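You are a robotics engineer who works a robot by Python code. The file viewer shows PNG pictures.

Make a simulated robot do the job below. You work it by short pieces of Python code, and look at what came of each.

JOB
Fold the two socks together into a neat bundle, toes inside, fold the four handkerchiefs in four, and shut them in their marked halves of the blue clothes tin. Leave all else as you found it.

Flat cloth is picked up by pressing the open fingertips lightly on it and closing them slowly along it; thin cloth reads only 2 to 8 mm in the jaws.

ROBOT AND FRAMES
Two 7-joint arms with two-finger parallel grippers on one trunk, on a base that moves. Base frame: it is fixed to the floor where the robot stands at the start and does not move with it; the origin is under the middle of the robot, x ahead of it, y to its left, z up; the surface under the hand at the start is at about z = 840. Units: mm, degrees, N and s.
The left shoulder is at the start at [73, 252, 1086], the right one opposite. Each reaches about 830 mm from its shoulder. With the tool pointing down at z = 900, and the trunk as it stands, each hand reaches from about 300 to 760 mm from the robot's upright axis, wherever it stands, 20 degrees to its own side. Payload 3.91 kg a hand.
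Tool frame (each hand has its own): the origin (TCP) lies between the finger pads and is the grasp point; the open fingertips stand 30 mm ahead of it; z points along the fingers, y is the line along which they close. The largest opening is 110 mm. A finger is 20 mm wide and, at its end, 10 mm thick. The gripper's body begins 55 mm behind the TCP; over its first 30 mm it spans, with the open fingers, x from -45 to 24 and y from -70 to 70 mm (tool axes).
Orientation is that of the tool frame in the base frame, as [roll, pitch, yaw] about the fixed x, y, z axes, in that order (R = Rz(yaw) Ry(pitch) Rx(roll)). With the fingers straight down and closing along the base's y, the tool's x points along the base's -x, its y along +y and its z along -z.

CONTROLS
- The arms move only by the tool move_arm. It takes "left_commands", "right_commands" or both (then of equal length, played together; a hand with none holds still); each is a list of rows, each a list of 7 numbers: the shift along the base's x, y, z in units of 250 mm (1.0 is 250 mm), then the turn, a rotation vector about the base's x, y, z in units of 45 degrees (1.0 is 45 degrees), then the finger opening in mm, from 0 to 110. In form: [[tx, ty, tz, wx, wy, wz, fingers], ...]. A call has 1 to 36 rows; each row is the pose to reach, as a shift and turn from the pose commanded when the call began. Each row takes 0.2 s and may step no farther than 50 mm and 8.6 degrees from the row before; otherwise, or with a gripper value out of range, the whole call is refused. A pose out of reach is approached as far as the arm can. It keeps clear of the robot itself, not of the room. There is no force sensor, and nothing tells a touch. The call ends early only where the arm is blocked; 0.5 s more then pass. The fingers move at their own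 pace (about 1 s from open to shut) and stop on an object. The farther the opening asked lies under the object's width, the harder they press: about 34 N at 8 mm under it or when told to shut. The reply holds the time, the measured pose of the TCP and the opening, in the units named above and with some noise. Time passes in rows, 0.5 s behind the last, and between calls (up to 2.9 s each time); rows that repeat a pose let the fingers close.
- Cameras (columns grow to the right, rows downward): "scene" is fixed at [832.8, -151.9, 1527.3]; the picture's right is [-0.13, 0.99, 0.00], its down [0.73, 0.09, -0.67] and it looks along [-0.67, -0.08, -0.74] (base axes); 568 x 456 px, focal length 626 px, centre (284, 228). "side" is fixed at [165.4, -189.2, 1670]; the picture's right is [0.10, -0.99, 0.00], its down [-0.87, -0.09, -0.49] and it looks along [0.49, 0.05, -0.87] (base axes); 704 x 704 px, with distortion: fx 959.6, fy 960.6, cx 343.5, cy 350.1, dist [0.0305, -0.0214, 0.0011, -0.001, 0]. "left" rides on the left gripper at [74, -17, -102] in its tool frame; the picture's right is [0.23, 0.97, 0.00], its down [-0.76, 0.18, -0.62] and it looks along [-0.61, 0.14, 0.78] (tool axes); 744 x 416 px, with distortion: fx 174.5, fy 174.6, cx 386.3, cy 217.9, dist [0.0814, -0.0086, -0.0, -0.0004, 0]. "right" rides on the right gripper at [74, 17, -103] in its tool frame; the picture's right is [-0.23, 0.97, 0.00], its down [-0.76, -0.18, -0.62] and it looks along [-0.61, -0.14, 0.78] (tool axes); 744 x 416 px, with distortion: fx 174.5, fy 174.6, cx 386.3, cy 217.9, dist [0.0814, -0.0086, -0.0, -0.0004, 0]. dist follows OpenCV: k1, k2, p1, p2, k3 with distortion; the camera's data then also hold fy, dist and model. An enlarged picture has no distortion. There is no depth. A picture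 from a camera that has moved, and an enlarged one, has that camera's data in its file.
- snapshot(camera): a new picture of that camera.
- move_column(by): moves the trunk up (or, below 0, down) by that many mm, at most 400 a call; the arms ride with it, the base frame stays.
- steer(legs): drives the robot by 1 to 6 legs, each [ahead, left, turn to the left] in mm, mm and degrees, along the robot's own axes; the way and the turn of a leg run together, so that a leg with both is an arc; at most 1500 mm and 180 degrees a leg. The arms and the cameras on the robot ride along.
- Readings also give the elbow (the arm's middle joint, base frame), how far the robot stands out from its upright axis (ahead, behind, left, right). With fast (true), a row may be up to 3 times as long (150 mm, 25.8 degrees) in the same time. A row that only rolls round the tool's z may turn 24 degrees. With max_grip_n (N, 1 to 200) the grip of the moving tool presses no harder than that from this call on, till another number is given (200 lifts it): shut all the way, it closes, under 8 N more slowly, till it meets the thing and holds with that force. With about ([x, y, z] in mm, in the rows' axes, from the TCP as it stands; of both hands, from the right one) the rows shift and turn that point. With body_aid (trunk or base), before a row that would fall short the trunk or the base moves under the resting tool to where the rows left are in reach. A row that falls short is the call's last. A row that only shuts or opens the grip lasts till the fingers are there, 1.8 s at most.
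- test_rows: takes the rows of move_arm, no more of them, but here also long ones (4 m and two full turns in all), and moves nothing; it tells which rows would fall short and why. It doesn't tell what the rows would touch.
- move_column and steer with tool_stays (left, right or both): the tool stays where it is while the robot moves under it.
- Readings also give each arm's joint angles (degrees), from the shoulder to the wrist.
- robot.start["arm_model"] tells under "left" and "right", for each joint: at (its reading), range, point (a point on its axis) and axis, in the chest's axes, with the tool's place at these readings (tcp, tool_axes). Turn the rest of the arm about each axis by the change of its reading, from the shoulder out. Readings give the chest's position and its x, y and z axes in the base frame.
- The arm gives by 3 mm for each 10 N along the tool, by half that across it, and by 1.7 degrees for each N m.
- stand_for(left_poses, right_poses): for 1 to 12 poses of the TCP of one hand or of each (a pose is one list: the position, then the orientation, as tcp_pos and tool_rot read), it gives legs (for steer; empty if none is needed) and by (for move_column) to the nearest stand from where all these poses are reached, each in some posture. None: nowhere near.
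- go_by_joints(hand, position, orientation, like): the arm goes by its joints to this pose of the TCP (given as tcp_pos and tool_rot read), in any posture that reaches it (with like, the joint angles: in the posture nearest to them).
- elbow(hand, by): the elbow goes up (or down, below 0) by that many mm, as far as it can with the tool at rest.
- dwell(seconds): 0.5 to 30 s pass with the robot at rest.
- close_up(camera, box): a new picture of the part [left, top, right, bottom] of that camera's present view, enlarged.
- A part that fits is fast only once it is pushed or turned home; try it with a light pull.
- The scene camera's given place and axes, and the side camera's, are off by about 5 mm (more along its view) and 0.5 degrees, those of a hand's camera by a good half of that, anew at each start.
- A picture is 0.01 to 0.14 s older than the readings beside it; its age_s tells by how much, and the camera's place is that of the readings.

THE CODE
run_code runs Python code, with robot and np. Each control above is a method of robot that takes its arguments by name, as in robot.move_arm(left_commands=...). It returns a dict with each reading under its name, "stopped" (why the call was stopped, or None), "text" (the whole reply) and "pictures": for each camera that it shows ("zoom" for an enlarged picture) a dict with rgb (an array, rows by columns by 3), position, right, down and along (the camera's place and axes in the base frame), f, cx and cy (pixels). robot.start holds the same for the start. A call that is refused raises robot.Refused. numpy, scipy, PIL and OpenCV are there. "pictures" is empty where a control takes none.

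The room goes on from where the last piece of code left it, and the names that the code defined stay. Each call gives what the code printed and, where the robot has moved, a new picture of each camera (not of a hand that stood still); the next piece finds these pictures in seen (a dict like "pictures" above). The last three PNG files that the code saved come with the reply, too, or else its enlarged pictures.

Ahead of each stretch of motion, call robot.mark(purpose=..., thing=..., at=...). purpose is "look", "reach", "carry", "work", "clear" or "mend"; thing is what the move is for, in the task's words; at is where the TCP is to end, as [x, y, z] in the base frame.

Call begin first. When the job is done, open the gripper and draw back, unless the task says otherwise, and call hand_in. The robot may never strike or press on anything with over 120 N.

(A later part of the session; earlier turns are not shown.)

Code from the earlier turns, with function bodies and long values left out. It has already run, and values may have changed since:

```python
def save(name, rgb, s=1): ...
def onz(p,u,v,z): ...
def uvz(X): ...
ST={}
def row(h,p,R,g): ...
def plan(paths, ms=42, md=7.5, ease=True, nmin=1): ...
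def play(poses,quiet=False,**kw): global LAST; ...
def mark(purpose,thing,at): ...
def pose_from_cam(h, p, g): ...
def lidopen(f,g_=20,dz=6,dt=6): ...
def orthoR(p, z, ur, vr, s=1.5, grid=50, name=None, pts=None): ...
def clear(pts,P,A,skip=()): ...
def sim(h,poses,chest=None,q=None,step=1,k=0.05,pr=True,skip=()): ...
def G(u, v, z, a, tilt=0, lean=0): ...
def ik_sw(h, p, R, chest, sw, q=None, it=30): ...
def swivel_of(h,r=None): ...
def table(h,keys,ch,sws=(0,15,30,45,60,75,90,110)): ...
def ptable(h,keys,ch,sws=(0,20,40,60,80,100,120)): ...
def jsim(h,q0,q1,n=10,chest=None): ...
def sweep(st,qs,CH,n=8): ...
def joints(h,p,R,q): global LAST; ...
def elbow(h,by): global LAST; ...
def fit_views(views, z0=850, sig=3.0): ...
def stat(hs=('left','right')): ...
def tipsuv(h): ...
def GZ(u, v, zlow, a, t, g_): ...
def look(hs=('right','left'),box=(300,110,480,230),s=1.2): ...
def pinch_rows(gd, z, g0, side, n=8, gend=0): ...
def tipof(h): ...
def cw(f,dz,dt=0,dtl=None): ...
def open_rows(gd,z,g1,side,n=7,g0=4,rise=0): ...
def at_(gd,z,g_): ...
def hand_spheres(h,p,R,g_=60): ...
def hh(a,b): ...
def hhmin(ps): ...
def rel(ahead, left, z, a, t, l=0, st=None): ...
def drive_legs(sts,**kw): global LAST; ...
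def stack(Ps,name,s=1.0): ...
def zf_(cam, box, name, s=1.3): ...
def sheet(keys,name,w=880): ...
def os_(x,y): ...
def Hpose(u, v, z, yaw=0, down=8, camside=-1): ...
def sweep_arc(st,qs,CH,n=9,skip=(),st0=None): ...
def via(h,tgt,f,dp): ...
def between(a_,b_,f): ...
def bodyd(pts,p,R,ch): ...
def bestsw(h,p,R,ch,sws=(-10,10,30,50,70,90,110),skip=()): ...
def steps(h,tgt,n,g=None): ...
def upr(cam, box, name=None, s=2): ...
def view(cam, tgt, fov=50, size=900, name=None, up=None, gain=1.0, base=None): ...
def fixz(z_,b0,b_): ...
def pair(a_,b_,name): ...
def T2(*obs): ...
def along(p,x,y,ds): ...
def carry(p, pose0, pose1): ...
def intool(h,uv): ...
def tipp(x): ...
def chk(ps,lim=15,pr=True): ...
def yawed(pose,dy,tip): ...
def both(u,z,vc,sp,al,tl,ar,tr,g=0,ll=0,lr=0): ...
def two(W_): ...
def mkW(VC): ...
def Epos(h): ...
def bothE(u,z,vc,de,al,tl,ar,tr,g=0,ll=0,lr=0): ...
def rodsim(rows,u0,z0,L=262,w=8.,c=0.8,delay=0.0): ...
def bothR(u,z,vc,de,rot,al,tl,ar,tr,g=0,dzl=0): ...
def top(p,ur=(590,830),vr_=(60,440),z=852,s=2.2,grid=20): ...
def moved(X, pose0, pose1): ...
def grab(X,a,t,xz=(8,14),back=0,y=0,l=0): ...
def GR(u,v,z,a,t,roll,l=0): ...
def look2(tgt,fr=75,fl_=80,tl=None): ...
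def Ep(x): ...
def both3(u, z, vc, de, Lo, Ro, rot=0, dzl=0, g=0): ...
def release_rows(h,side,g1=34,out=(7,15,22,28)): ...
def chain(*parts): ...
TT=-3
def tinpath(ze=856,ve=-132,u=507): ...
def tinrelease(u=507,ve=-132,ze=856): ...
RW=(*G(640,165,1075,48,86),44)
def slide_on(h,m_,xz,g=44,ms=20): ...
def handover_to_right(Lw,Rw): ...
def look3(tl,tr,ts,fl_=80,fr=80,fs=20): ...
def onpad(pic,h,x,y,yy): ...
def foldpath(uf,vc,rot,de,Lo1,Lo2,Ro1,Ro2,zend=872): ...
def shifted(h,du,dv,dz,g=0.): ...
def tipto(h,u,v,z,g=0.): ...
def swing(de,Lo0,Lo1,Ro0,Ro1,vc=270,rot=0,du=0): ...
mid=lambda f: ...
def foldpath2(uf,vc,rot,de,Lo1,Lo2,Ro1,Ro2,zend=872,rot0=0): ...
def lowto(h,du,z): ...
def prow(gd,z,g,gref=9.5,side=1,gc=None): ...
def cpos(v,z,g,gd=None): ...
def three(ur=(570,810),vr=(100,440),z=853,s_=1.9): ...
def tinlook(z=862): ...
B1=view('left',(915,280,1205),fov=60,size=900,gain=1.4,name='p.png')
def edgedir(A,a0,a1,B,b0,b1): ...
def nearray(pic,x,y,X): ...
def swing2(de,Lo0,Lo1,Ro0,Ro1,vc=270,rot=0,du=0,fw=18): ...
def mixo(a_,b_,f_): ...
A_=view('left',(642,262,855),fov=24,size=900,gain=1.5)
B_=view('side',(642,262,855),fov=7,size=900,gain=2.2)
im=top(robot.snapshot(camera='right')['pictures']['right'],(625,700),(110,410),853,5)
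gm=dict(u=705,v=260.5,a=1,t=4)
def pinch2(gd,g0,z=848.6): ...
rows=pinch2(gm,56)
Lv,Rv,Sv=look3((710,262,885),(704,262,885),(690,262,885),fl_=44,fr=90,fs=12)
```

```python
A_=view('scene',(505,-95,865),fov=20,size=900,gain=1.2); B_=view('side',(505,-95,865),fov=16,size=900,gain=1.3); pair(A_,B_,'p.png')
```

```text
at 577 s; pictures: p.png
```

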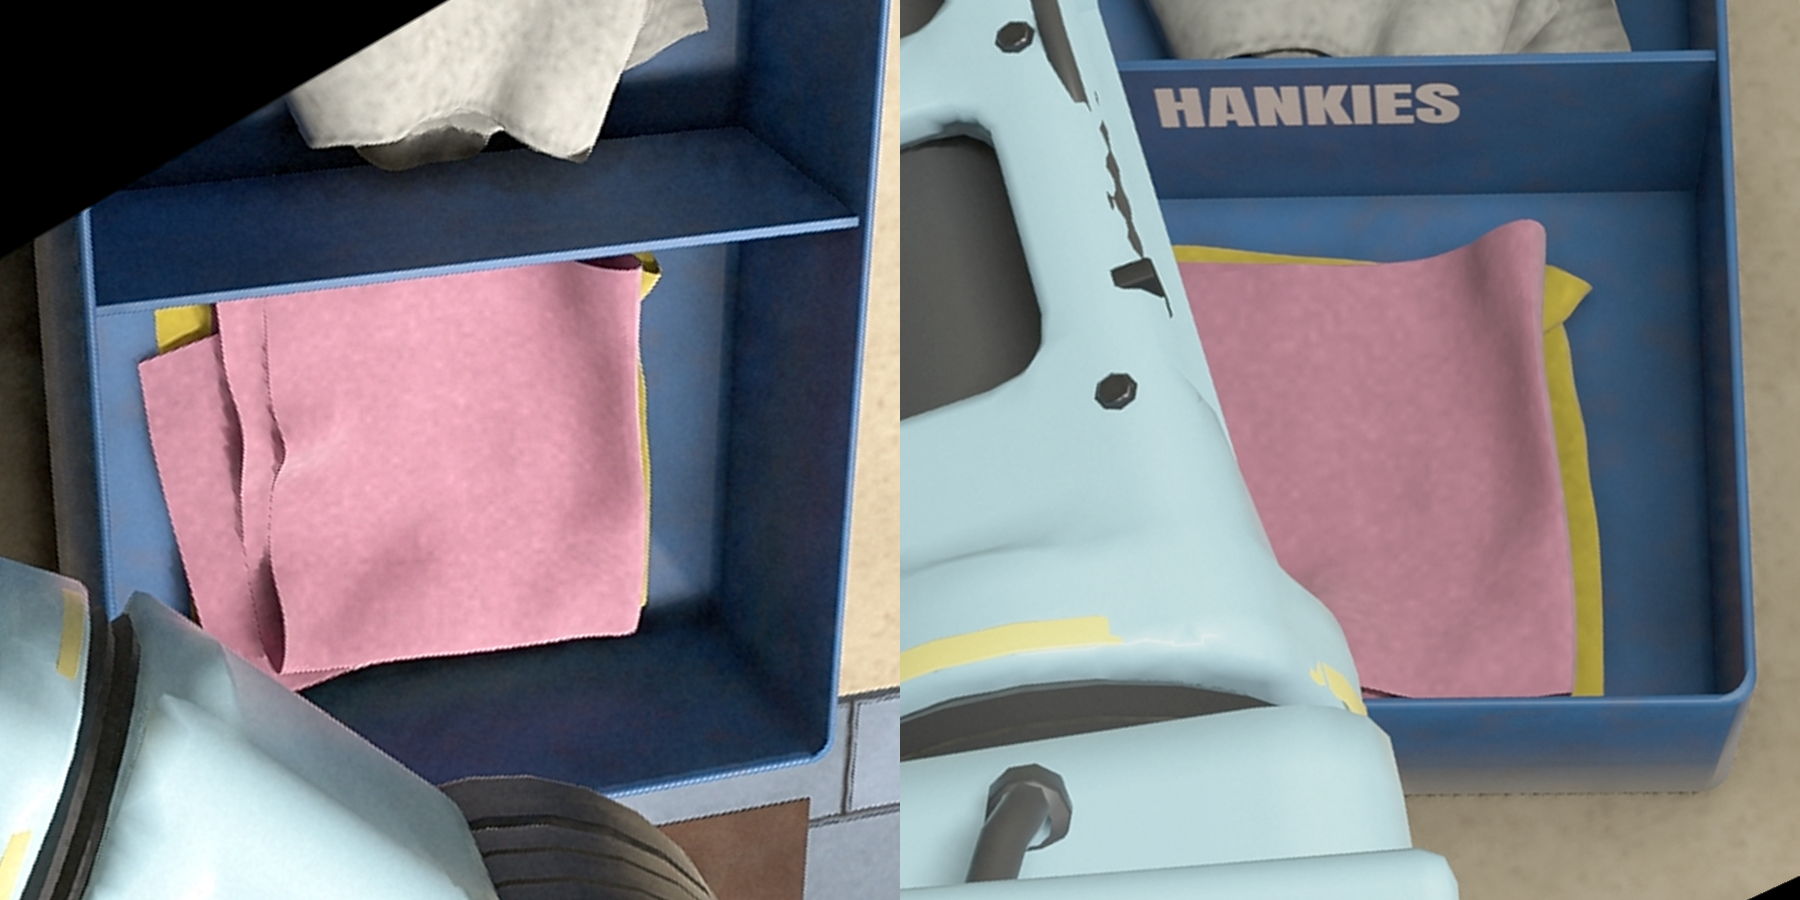

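```python
print('pink far crease corner',T2((A_,637,268),(B_,638,226)))
print('pink near crease corner',T2((A_,636,632),(B_,672,694)))
print('yellow tip',T2((A_,660,272),(B_,692,287)))
print('divider top right',T2((A_,857,221),(B_,814,55)))
```

```text
pink far crease corner (array([ 562.8, -146.9,  880.2]), [0.8, 0.8])
pink near crease corner (array([ 435.2, -153.4,  872.9]), [1.1, 1.1])
yellow tip (array([ 552.7, -161.8,  861.7]), [1.0, 1.0])
divider top right (array([ 589.1, -192. ,  927.8]), [1.2, 1.2])
at 577 s; pictures: none, as the robot has not moved
```

```python
ze=881; ve=-124
way=[(*G(700,260,960,1,3),0),(*G(668,240,995,0,0),0),(*G(595,185,1003,0,TT),0),(*G(513,100,1002,0,TT),0)]
tp=[(*G(505,40,996,0,TT),0),(*G(505,-15,975,0,TT),0),(*G(505,-54,ze+50,0,TT),0),(*G(505,-88,ze+16,0,TT),0),(*G(505,ve,ze,0,TT),0)]
ps=plan({'right':way+tp},ms=21)
if chk(ps,lim=8):
    mark('carry','blue handkerchief: into the HANKIES half',ps['right'][-1][0])
    r=play(ps,quiet=True); stat(); tinlook(872)
```

```text
right clear (58, 'fan', 'ua', 13) margin 10 err 0.0 body 127 q [  81.   70. -104.  128.   69.  -72.   66.] elb [ 380. -377. 1212.]
rows 29 hand-hand 86
left tip [766.2 458.2 965. ] tip-cmd [ 1.2  0.2 -0. ] (29, 'rb3', 'ua') sw 34 g 44.5
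right tip [ 505.  -125.   880.5] tip-cmd [-0.  -1.  -0.5] (62, 'tin', 'hand') sw 101 g 2.7
at 583 s; pictures: scene, right, side, t.png
```

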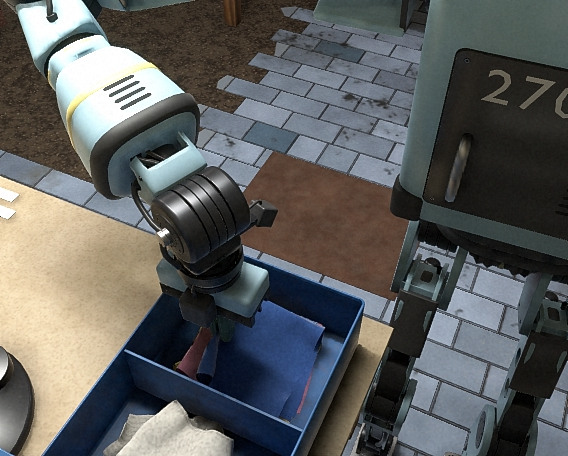

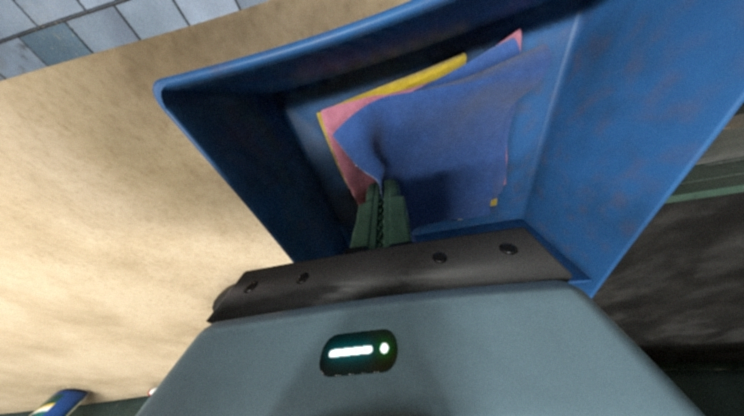

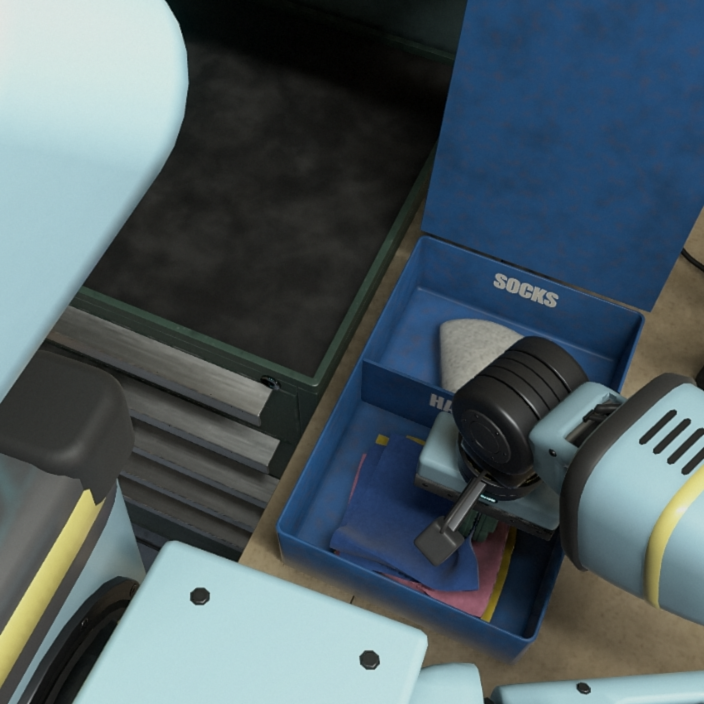

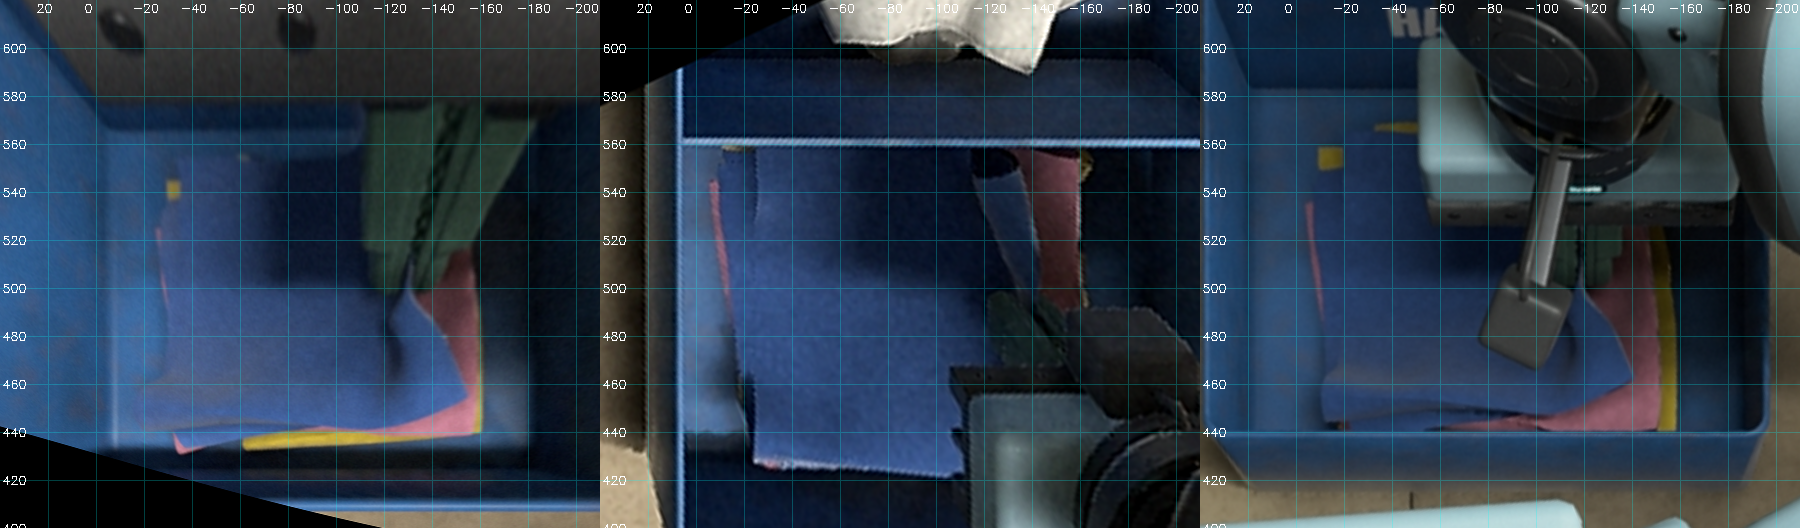

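```python
def tinrelease2(u,ve,ze,l=-11):
    return [(*G(u,ve-3,ze,0,TT,l*0.5),0.),(*G(u,ve-6,ze,0,TT,l),0.),(*G(u,ve-11,ze+1,0,TT,l),14.),(*G(u,ve-16,ze+2,0,TT,l),24.),(*G(u,ve-23,ze+8,0,TT,l),24.),(*G(u,ve-28,ze+18,0,TT,l),24.),(*G(u,ve-29,ze+38,0,TT,l*0.8),24.),(*G(u,ve-16,ze+66,0,TT,l*0.4),26.),(*G(u+4,ve+14,ze+90,0,TT),28.),(*G(u+8,ve+38,ze+100,0,TT),30.)]
rows=tinrelease2(505,ve,ze); print(uvz(rows[1][0]),tipp(rows[1]))
if chk({'right':rows},lim=10):
    mark('clear','blue handkerchief: let go in the tin',rows[-1][0])
    r=play({'right':rows},quiet=True); stat()
    A_=view('scene',(505,-95,875),fov=20,size=900,gain=1.5); B_=view('right',(505,-90,875),fov=60,size=900,gain=1.5); pair(A_,B_,'p.png')
```

```text
[ 506.5 -135.7  910.4] [ 505. -130.  881.]
right clear (53, 'tin', 'hand', 1) margin 10 err 0.0 body 165 q [ 91.  67. -96. 134.  83. -85.  72.] elb [ 403. -367. 1240.]
rows 10 hand-hand 465
left tip [766.3 458.2 965. ] tip-cmd [ 1.3  0.2 -0. ] (29, 'rb3', 'ua') sw 34 g 44.5
right tip [512.4 -85.6 980.9] tip-cmd [-0.6  0.4 -0.1] (112, 'fan', 'fa') sw 94 g 30.1
at 586 s; pictures: scene, right, side, p.png
```

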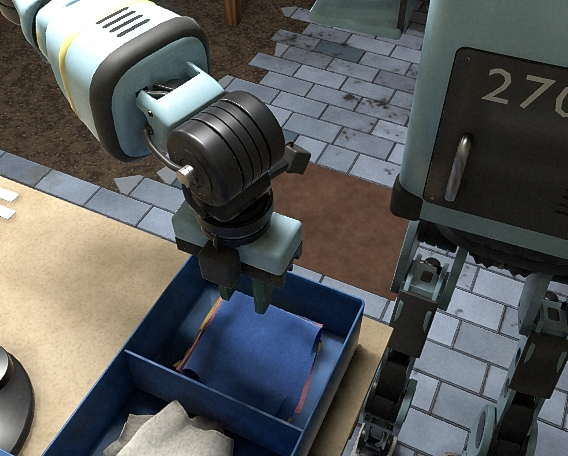

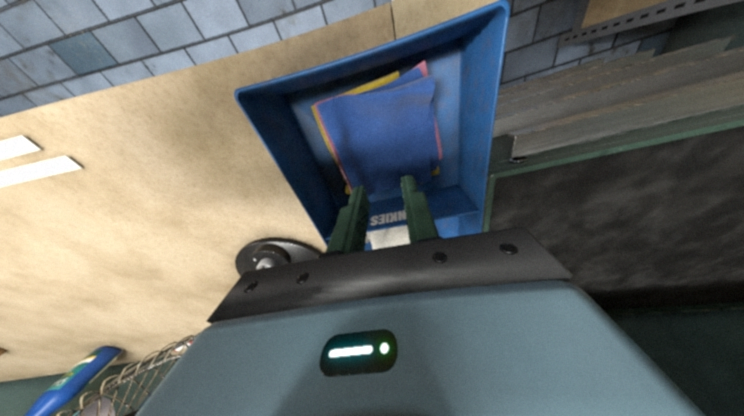

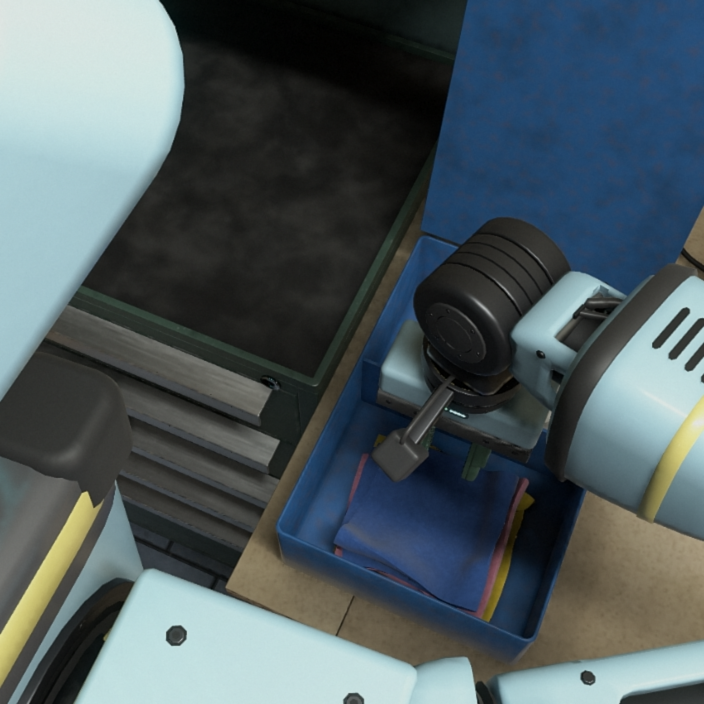

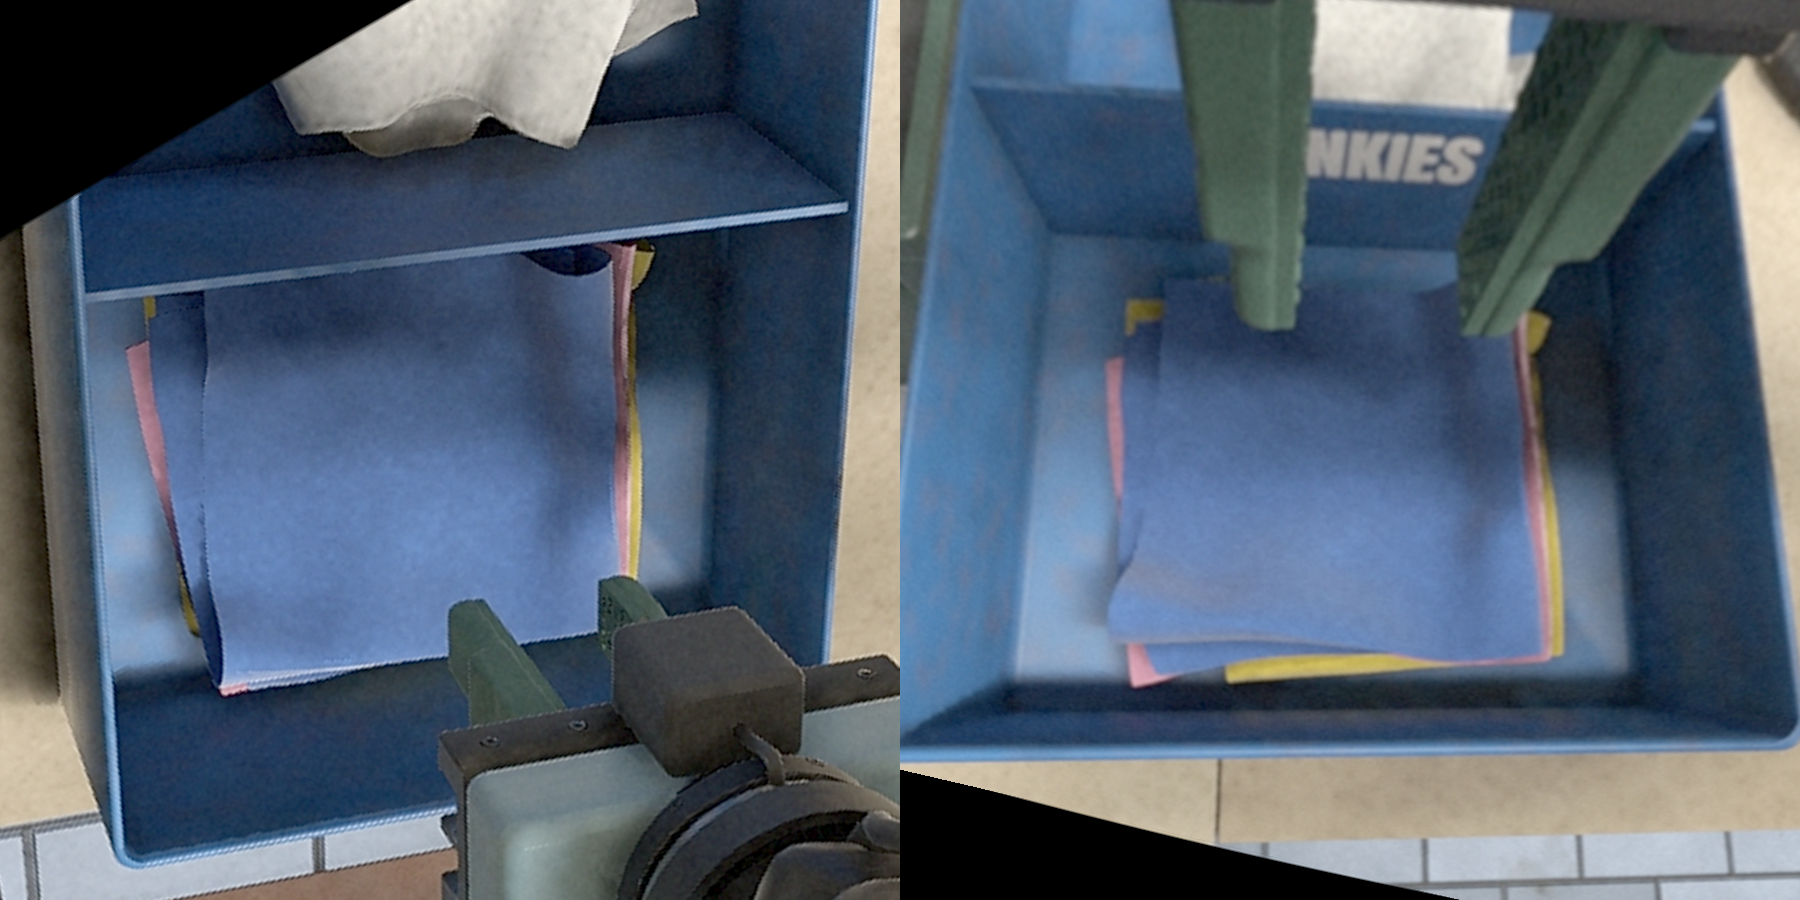

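```python
PL=[(*G(752,448,1005,-32,34),46),(*G(742,425,1075,-25,48),48),(*G(738,370,1170,-20,57),50),(*G(760,300,1252,-22,62),52),(*G(800,215,1262,-26,62),54)]
PR=[(*G(545,0,992,5,0),34),(*G(600,80,1012,16,15),37),(*G(635,130,1038,30,40),40),(*G(650,158,1064,42,66),42),(*RW[:2],44)]
ps=plan({'left':PL,'right':PR},ms=36)
if chk(ps,lim=12):
    mark('reach','white handkerchief on the shelf',PL[-1][0])
    r=play(ps,quiet=True,max_grip_n=25); stat()
    W1=view('left',(935,70,1210),fov=56,size=1000,gain=1.0,name='p.png')
```

```text
left clear (28, 'rb3', 'ua', 0) margin 22 err 0.0 body 225 q [ 68.   2. -28.  97.  26. -86.  14.] elb [ 489.  435. 1123.]
right clear (72, 'fan', 'ua', 5) margin 11 err 0.0 body 157 q [ 64.  49. -88. 129. -30. -37.  91.] elb [ 442. -300. 1127.]
rows 17 hand-hand 169
left tip [ 801.1  215.  1262. ] tip-cmd [1.1 0.  0. ] (117, 'wshelf', 'hand') sw 26 g 53.6
right tip [ 639.4  164.9 1075. ] tip-cmd [-0.6 -0.1 -0. ] (86, 'tin', 'hand') sw 81 g 43.4
at 590 s; pictures: scene, right, left, side, p.png
```

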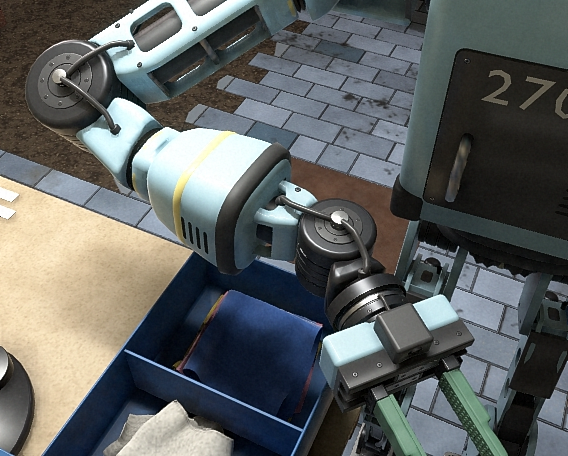

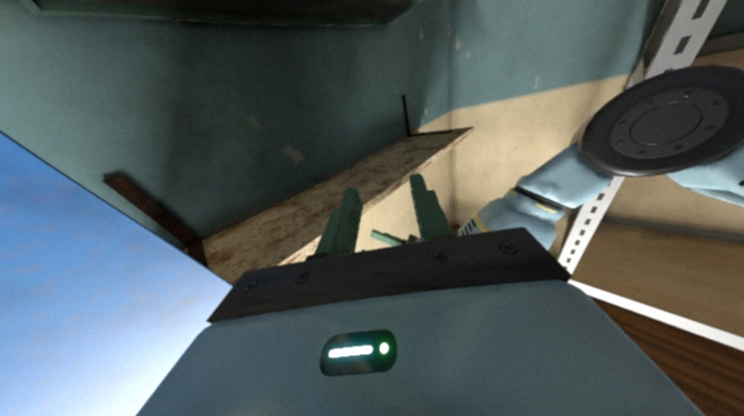

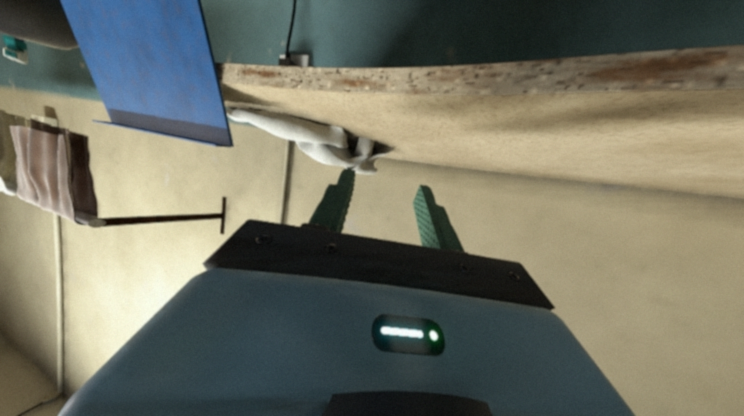

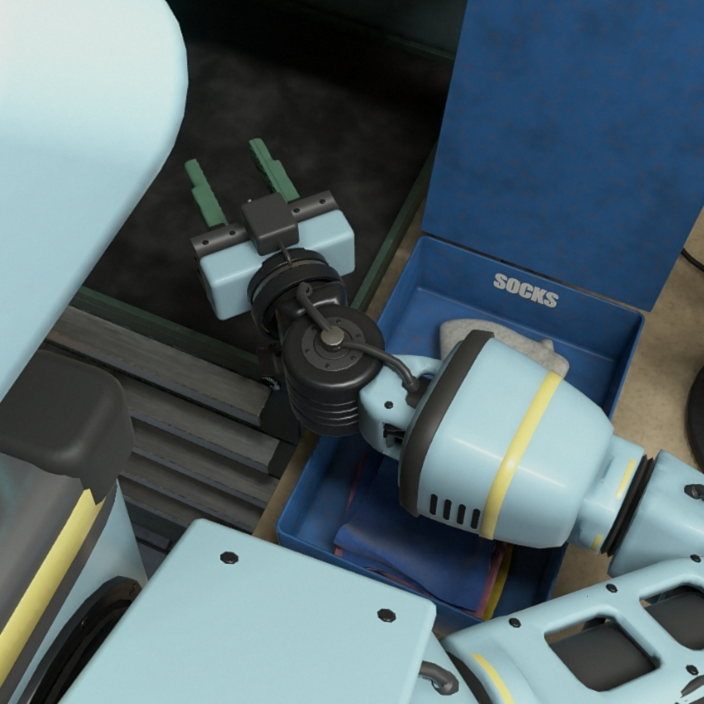

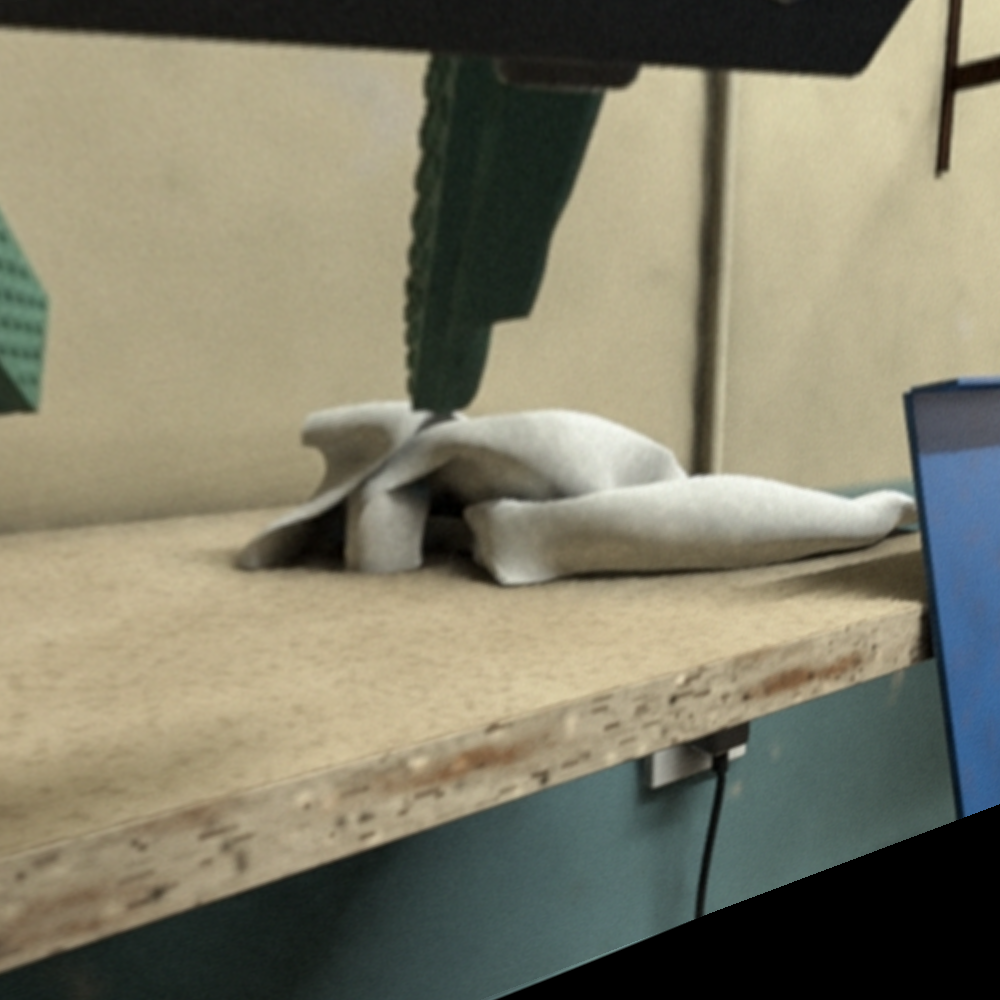

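```python
for n_,a_,b_ in (('left tip',(668,446),(241,565)),('leg bottom',(770,458),(385,572)),('front fold top',(833,416),(466,511)),('front fold bottom',(873,470),(505,584)),('kink',(718,354),(305,422)),('leg top',(757,402),(368,487))):
    print(n_,T2((B1,*a_),(W1,*b_)),uvz(onz(W1,*b_,1193)).round())
for b_ in ((620,574),(750,566),(880,543)): print(uvz(onz(W1,*b_,1193)).round())
```

```text
left tip (array([ 941.4,  165.8, 1197.4]), [1.0, 1.0]) [ 957.  160. 1193.]
leg bottom (array([ 918.3,  126.9, 1194.1]), [0.7, 0.7]) [ 920.  126. 1193.]
front fold top (array([ 908.9,  102.2, 1213.3]), [1.2, 1.2]) [1008.   37. 1193.]
front fold bottom (array([ 876.1,  109.4, 1195.6]), [0.2, 0.2]) [ 884.  104. 1193.]
kink (array([ 938.7,  143.6, 1241.3]), [0.4, 0.4]) [1619. -150. 1193.]
leg top (array([ 936.2,  122.8, 1218.7]), [0.1, 0.1]) [1106.   36. 1193.]
[ 874.   66. 1193.]
[ 858.   22. 1193.]
[ 857.  -49. 1193.]
at 590 s; pictures: none, as the robot has not moved
```

```python
for a_ in (-45,-58):
    gw=dict(u=893,v=92,a=a_,t=48)
    PL=[(*G(840,165,1258,(-26+a_)/2,56),52),(*G(876,115,1228,a_,50),50),at_(gw,1197,50)]
    ps=chain(lambda:plan({'left':PL},ms=24), lambda:{'left':pinch_rows(gw,1197,50,0,n=4)})
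    print(chk(ps,lim=5)); print(robot.test_rows(left_commands=[row('left',*x_) for x_ in ps['left']])['text'])
```

```text
left clear (24, 'wshelf', 'hand', 8) margin 6 err 0.0 body 202 q [ 94. -16. -37.  29.  52. -64. -17.] elb [ 510.  335. 1266.]
rows 15 hand-hand 168
True
every row is in reach
left clear (19, 'wshelf', 'hand', 8) margin 4 err 12.7 body 189 q [ 99. -17. -33.  16.  63. -65. -39.] elb [ 506.  329. 1292.]
rows 15 hand-hand 173
False
left hand would fall short: row 8, 9, 10, 11, 12, 13, 14, 15 (row 8: the arm is stretched; short by 9.0 mm and 0.0 degrees; the last pose is in reach with the trunk moved by -50.0 mm; with body_aid the robot looks for a place from which the rows are in reach)
at 590 s; pictures: scene, side
```

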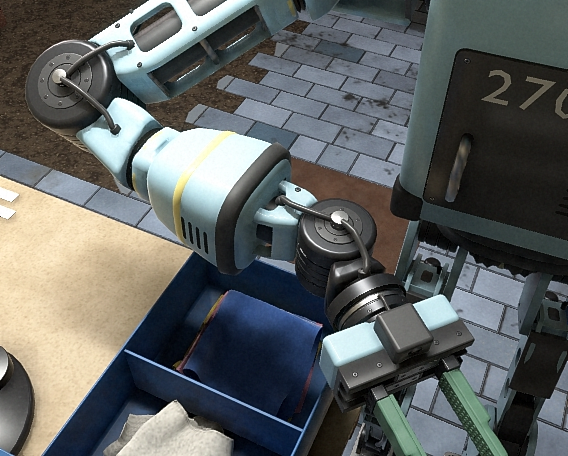

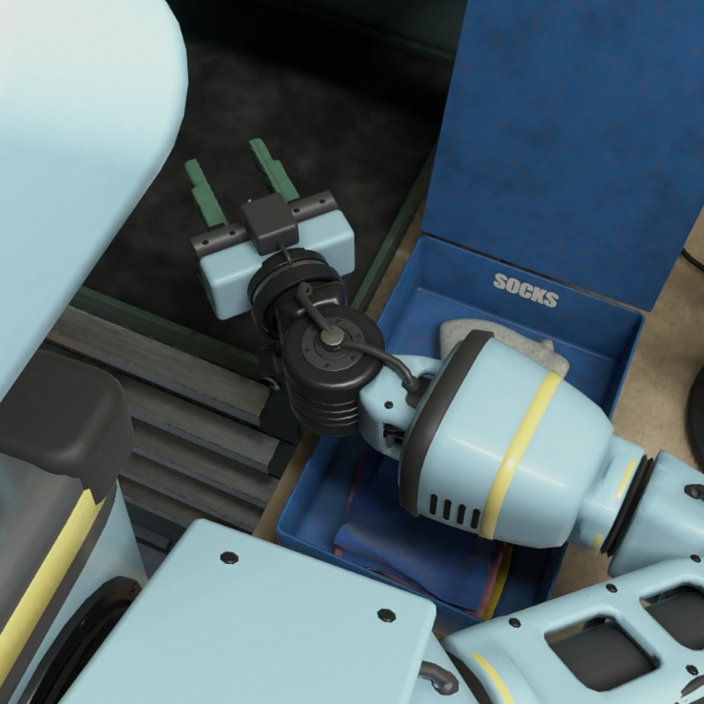

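```python
gw=dict(u=889,v=93,a=-42,t=48)
PL=[(*G(838,162,1258,-34,56),54),(*G(872,112,1230,-42,50),54),at_(gw,1197,54)]
ps=chain(lambda:plan({'left':PL},ms=24), lambda:{'left':pinch_rows(gw,1197,54,0,n=4)})
if chk(ps,lim=5):
    mark('reach','white handkerchief: pinch a fold',PL[-1][0])
    r=play(ps,quiet=True,max_grip_n=25); stat()
    W2=view('left',(895,90,1210),fov=70,size=900,gain=1.0,name='p.png')
```

```text
left clear (29, 'wshelf', 'hand', 7) margin 7 err 0.0 body 206 q [ 92. -14. -37.  36.  47. -66. -10.] elb [ 511.  342. 1250.]
rows 14 hand-hand 161
left tip [ 889.8   93.3 1204.5] tip-cmd [0.8 0.3 0.1] (29, 'wshelf', 'hand') sw 27 g 2.7
right tip [ 639.4  164.9 1074.8] tip-cmd [-0.6 -0.1 -0.2] (86, 'tin', 'hand') sw 81 g 43.4
at 594 s; pictures: scene, left, side, p.png
```

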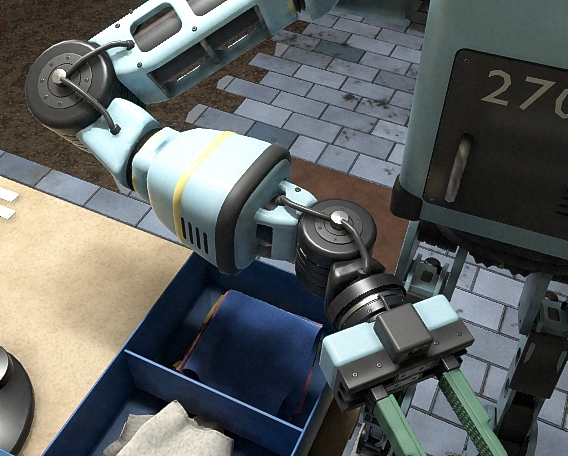

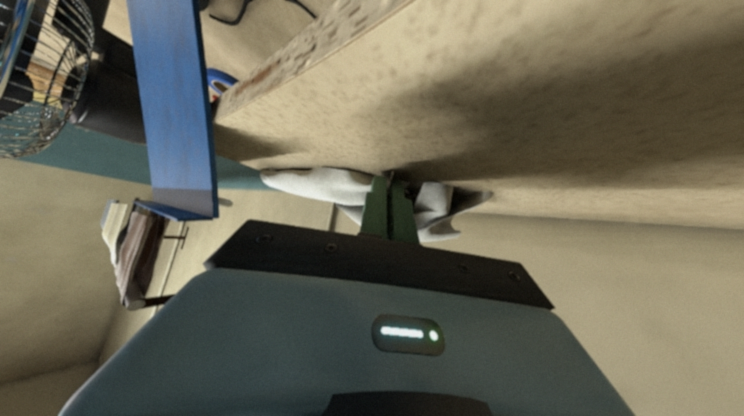

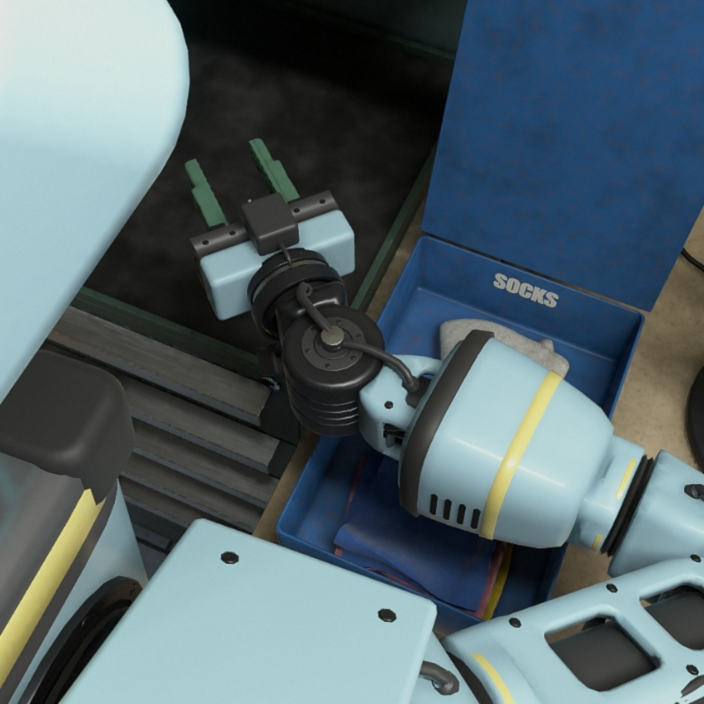

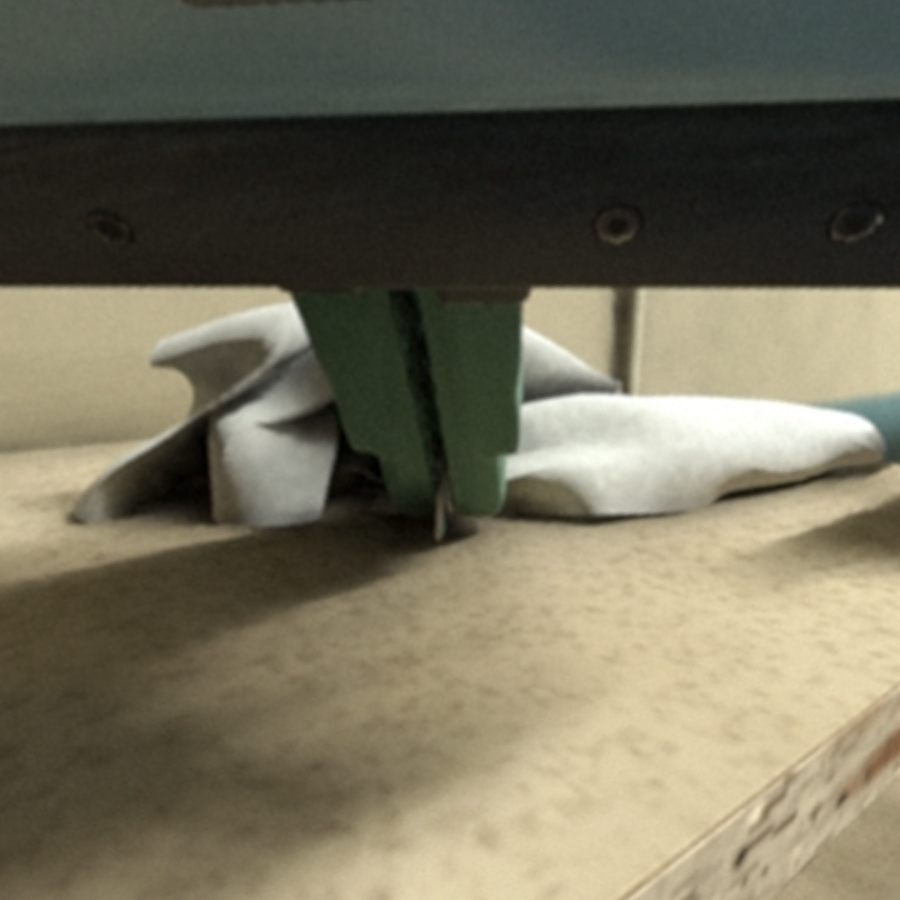

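```python
PL=[(*G(880,125,1245,-40,52),0),(*G(850,230,1300,-34,61),0),(*G(790,315,1335,-28,68),0),(*G(710,310,1345,-26,72),0),(*G(664,262,1345,-26,74),0)]
ps=plan({'left':PL},ms=26)
if chk(ps,lim=8):
    mark('carry','white handkerchief: lift it off the shelf',PL[-1][0])
    r=play(ps,quiet=True); stat()
    Lv,Rv,Sv=look3((700,260,1240),(680,255,1100),(680,250,1090),fl_=100,fr=100,fs=26)
```

```text
left clear (38, 'wshelf', 'hand', 0) margin 8 err 0.0 body 151 q [  69.   10.  -23.  129.   32. -101.   26.] elb [ 485.  484. 1126.]
rows 18 hand-hand 168
left tip [ 664.9  262.  1345.3] tip-cmd [ 0.9 -0.   0.3] (111, 'rpost', 'ua') sw 26 g 2.7
right tip [ 639.4  164.8 1074.8] tip-cmd [-0.6 -0.2 -0.2] (86, 'tin', 'hand') sw 81 g 43.4
at 600 s; pictures: scene, left, side, p.png, s.png
```

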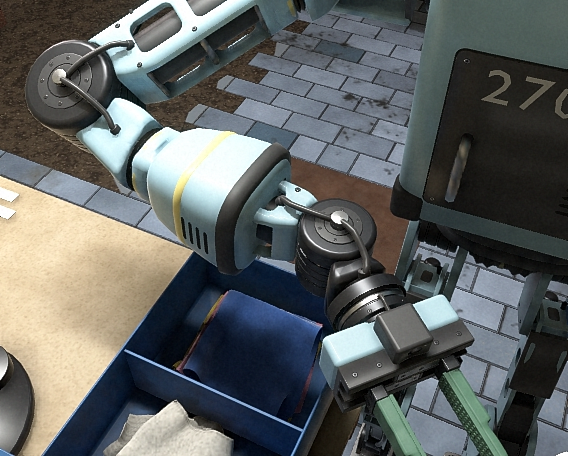

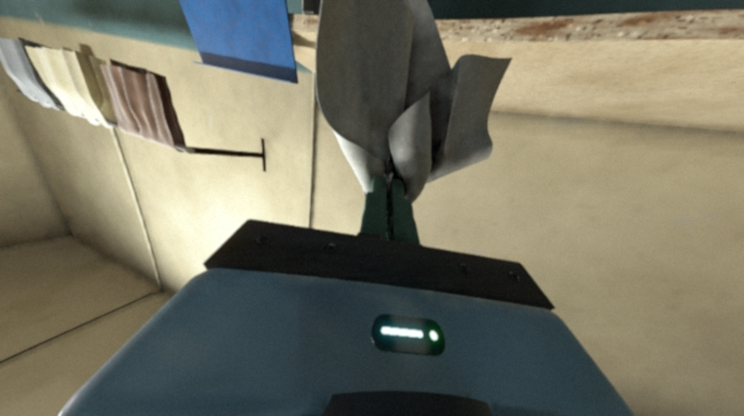

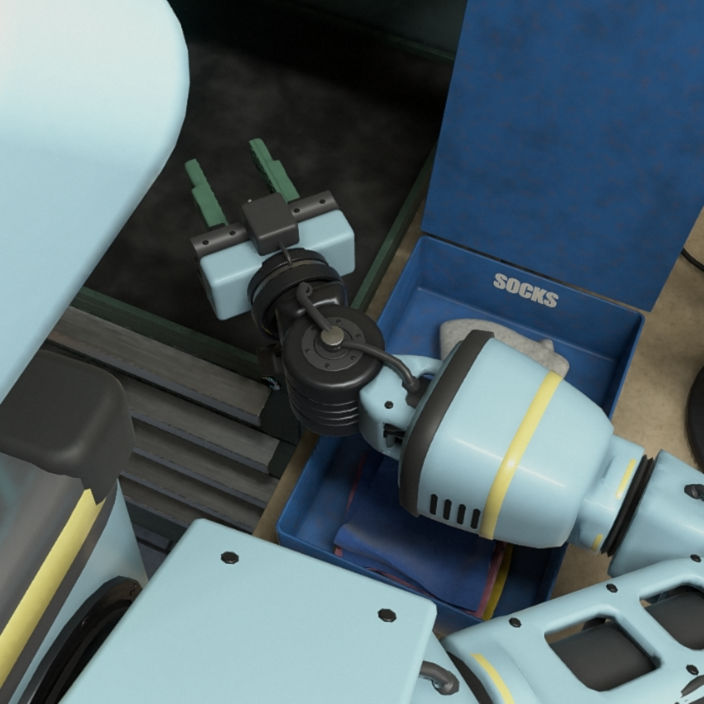

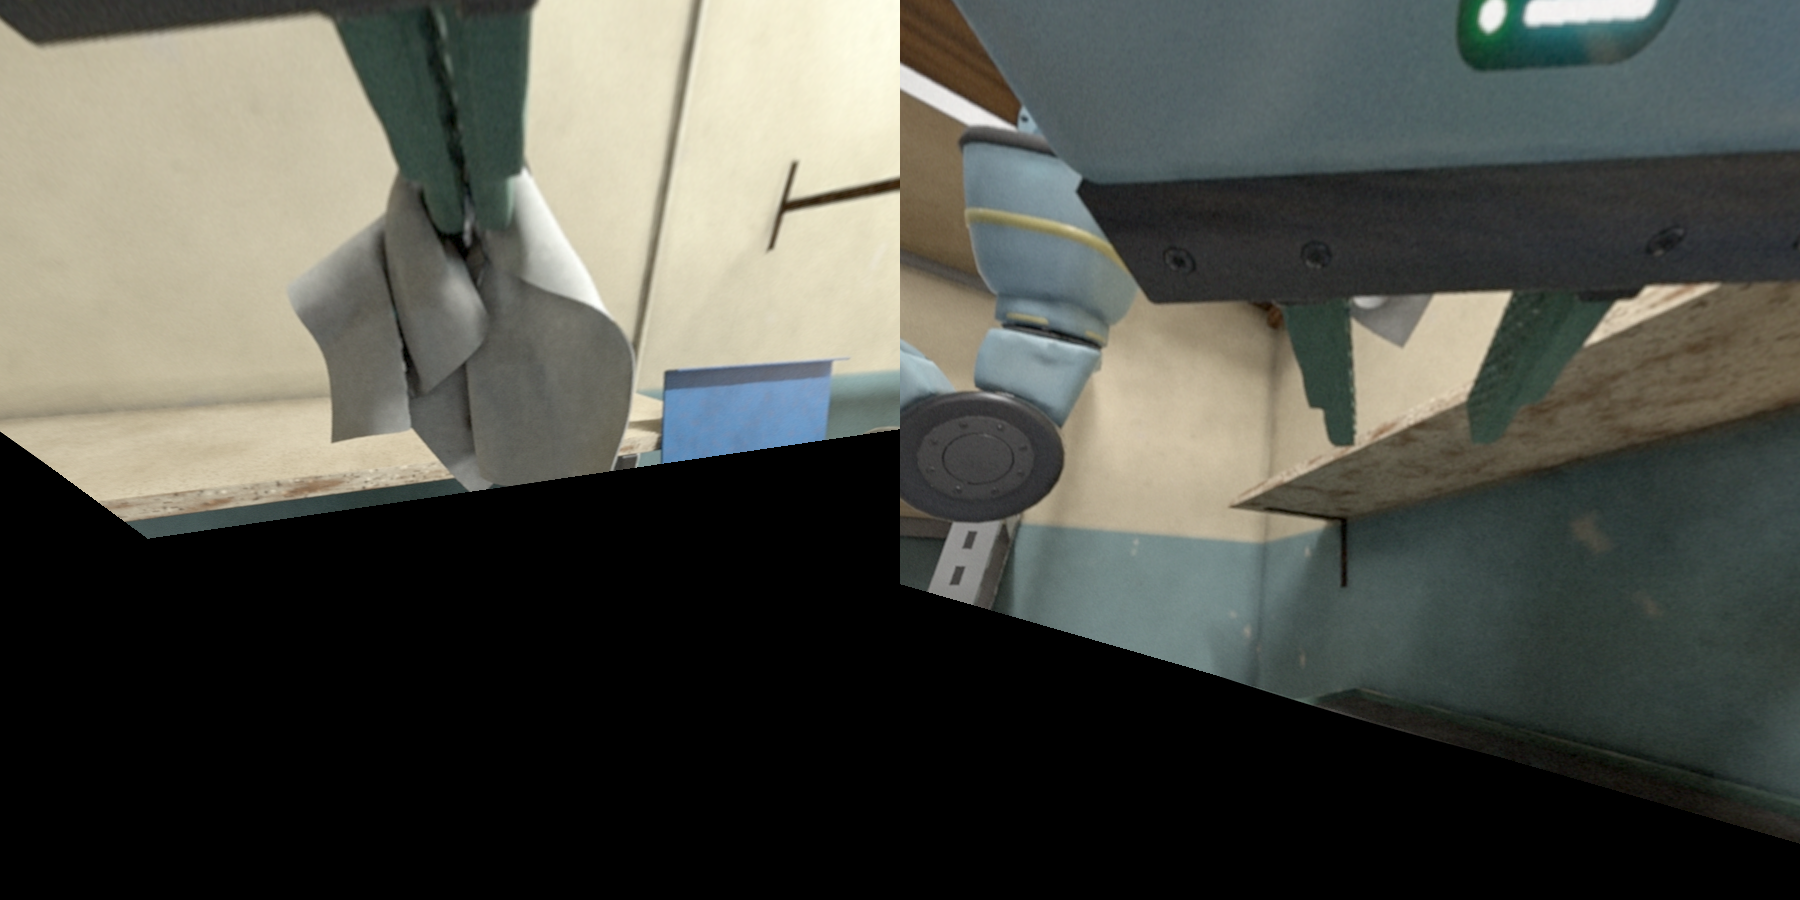

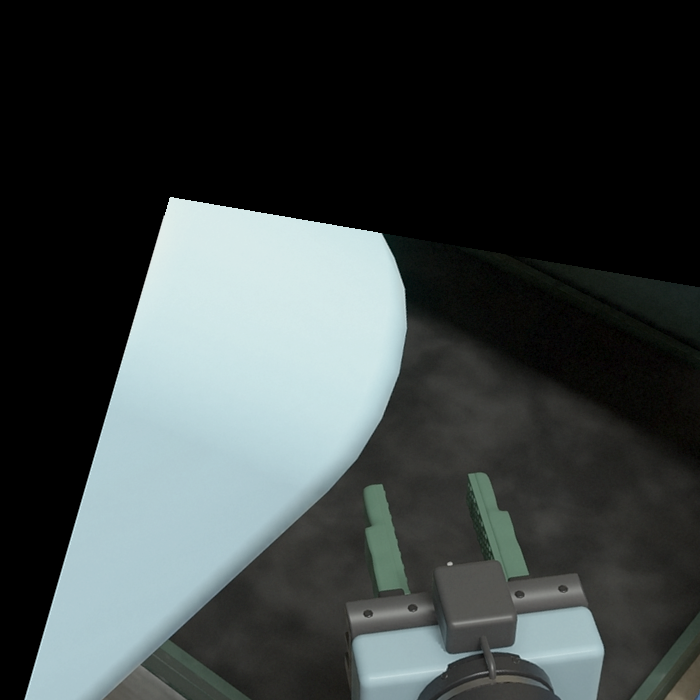

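```python
RvA=view('right',(685,255,1165),fov=30,size=800,gain=1.0); LA=tuple(ST['left'])
PL=[(*G(664,246,1258,-26,74),0)]
ps=plan({'left':PL},ms=18)
if chk(ps,lim=8):
    mark('carry','white handkerchief: offer its lowest corner to the right hand',PL[-1][0])
    r=play(ps,quiet=True); stat()
    Rv=view('right',(680,240,1110),fov=48,size=800,gain=1.0); Sv=view('side',(675,235,1100),fov=14,size=800,gain=1.2); pair(Rv,Sv,'p.png'); save('s.png',RvA['rgb'])
```

```text
left clear (100, 'rpost', 'ua', 4) margin 10 err 0.0 body 153 q [ 54.  11. -28. 134.  22. -92.  24.] elb [ 437.  486. 1050.]
rows 6 hand-hand 166
left tip [ 664.7  246.  1257.7] tip-cmd [ 0.7 -0.  -0.3] (102, 'rpost', 'ua') sw 27 g 2.7
right tip [ 639.4  164.9 1074.9] tip-cmd [-0.6 -0.1 -0.1] (86, 'tin', 'hand') sw 81 g 43.4
at 603 s; pictures: scene, left, side, p.png, s.png
```

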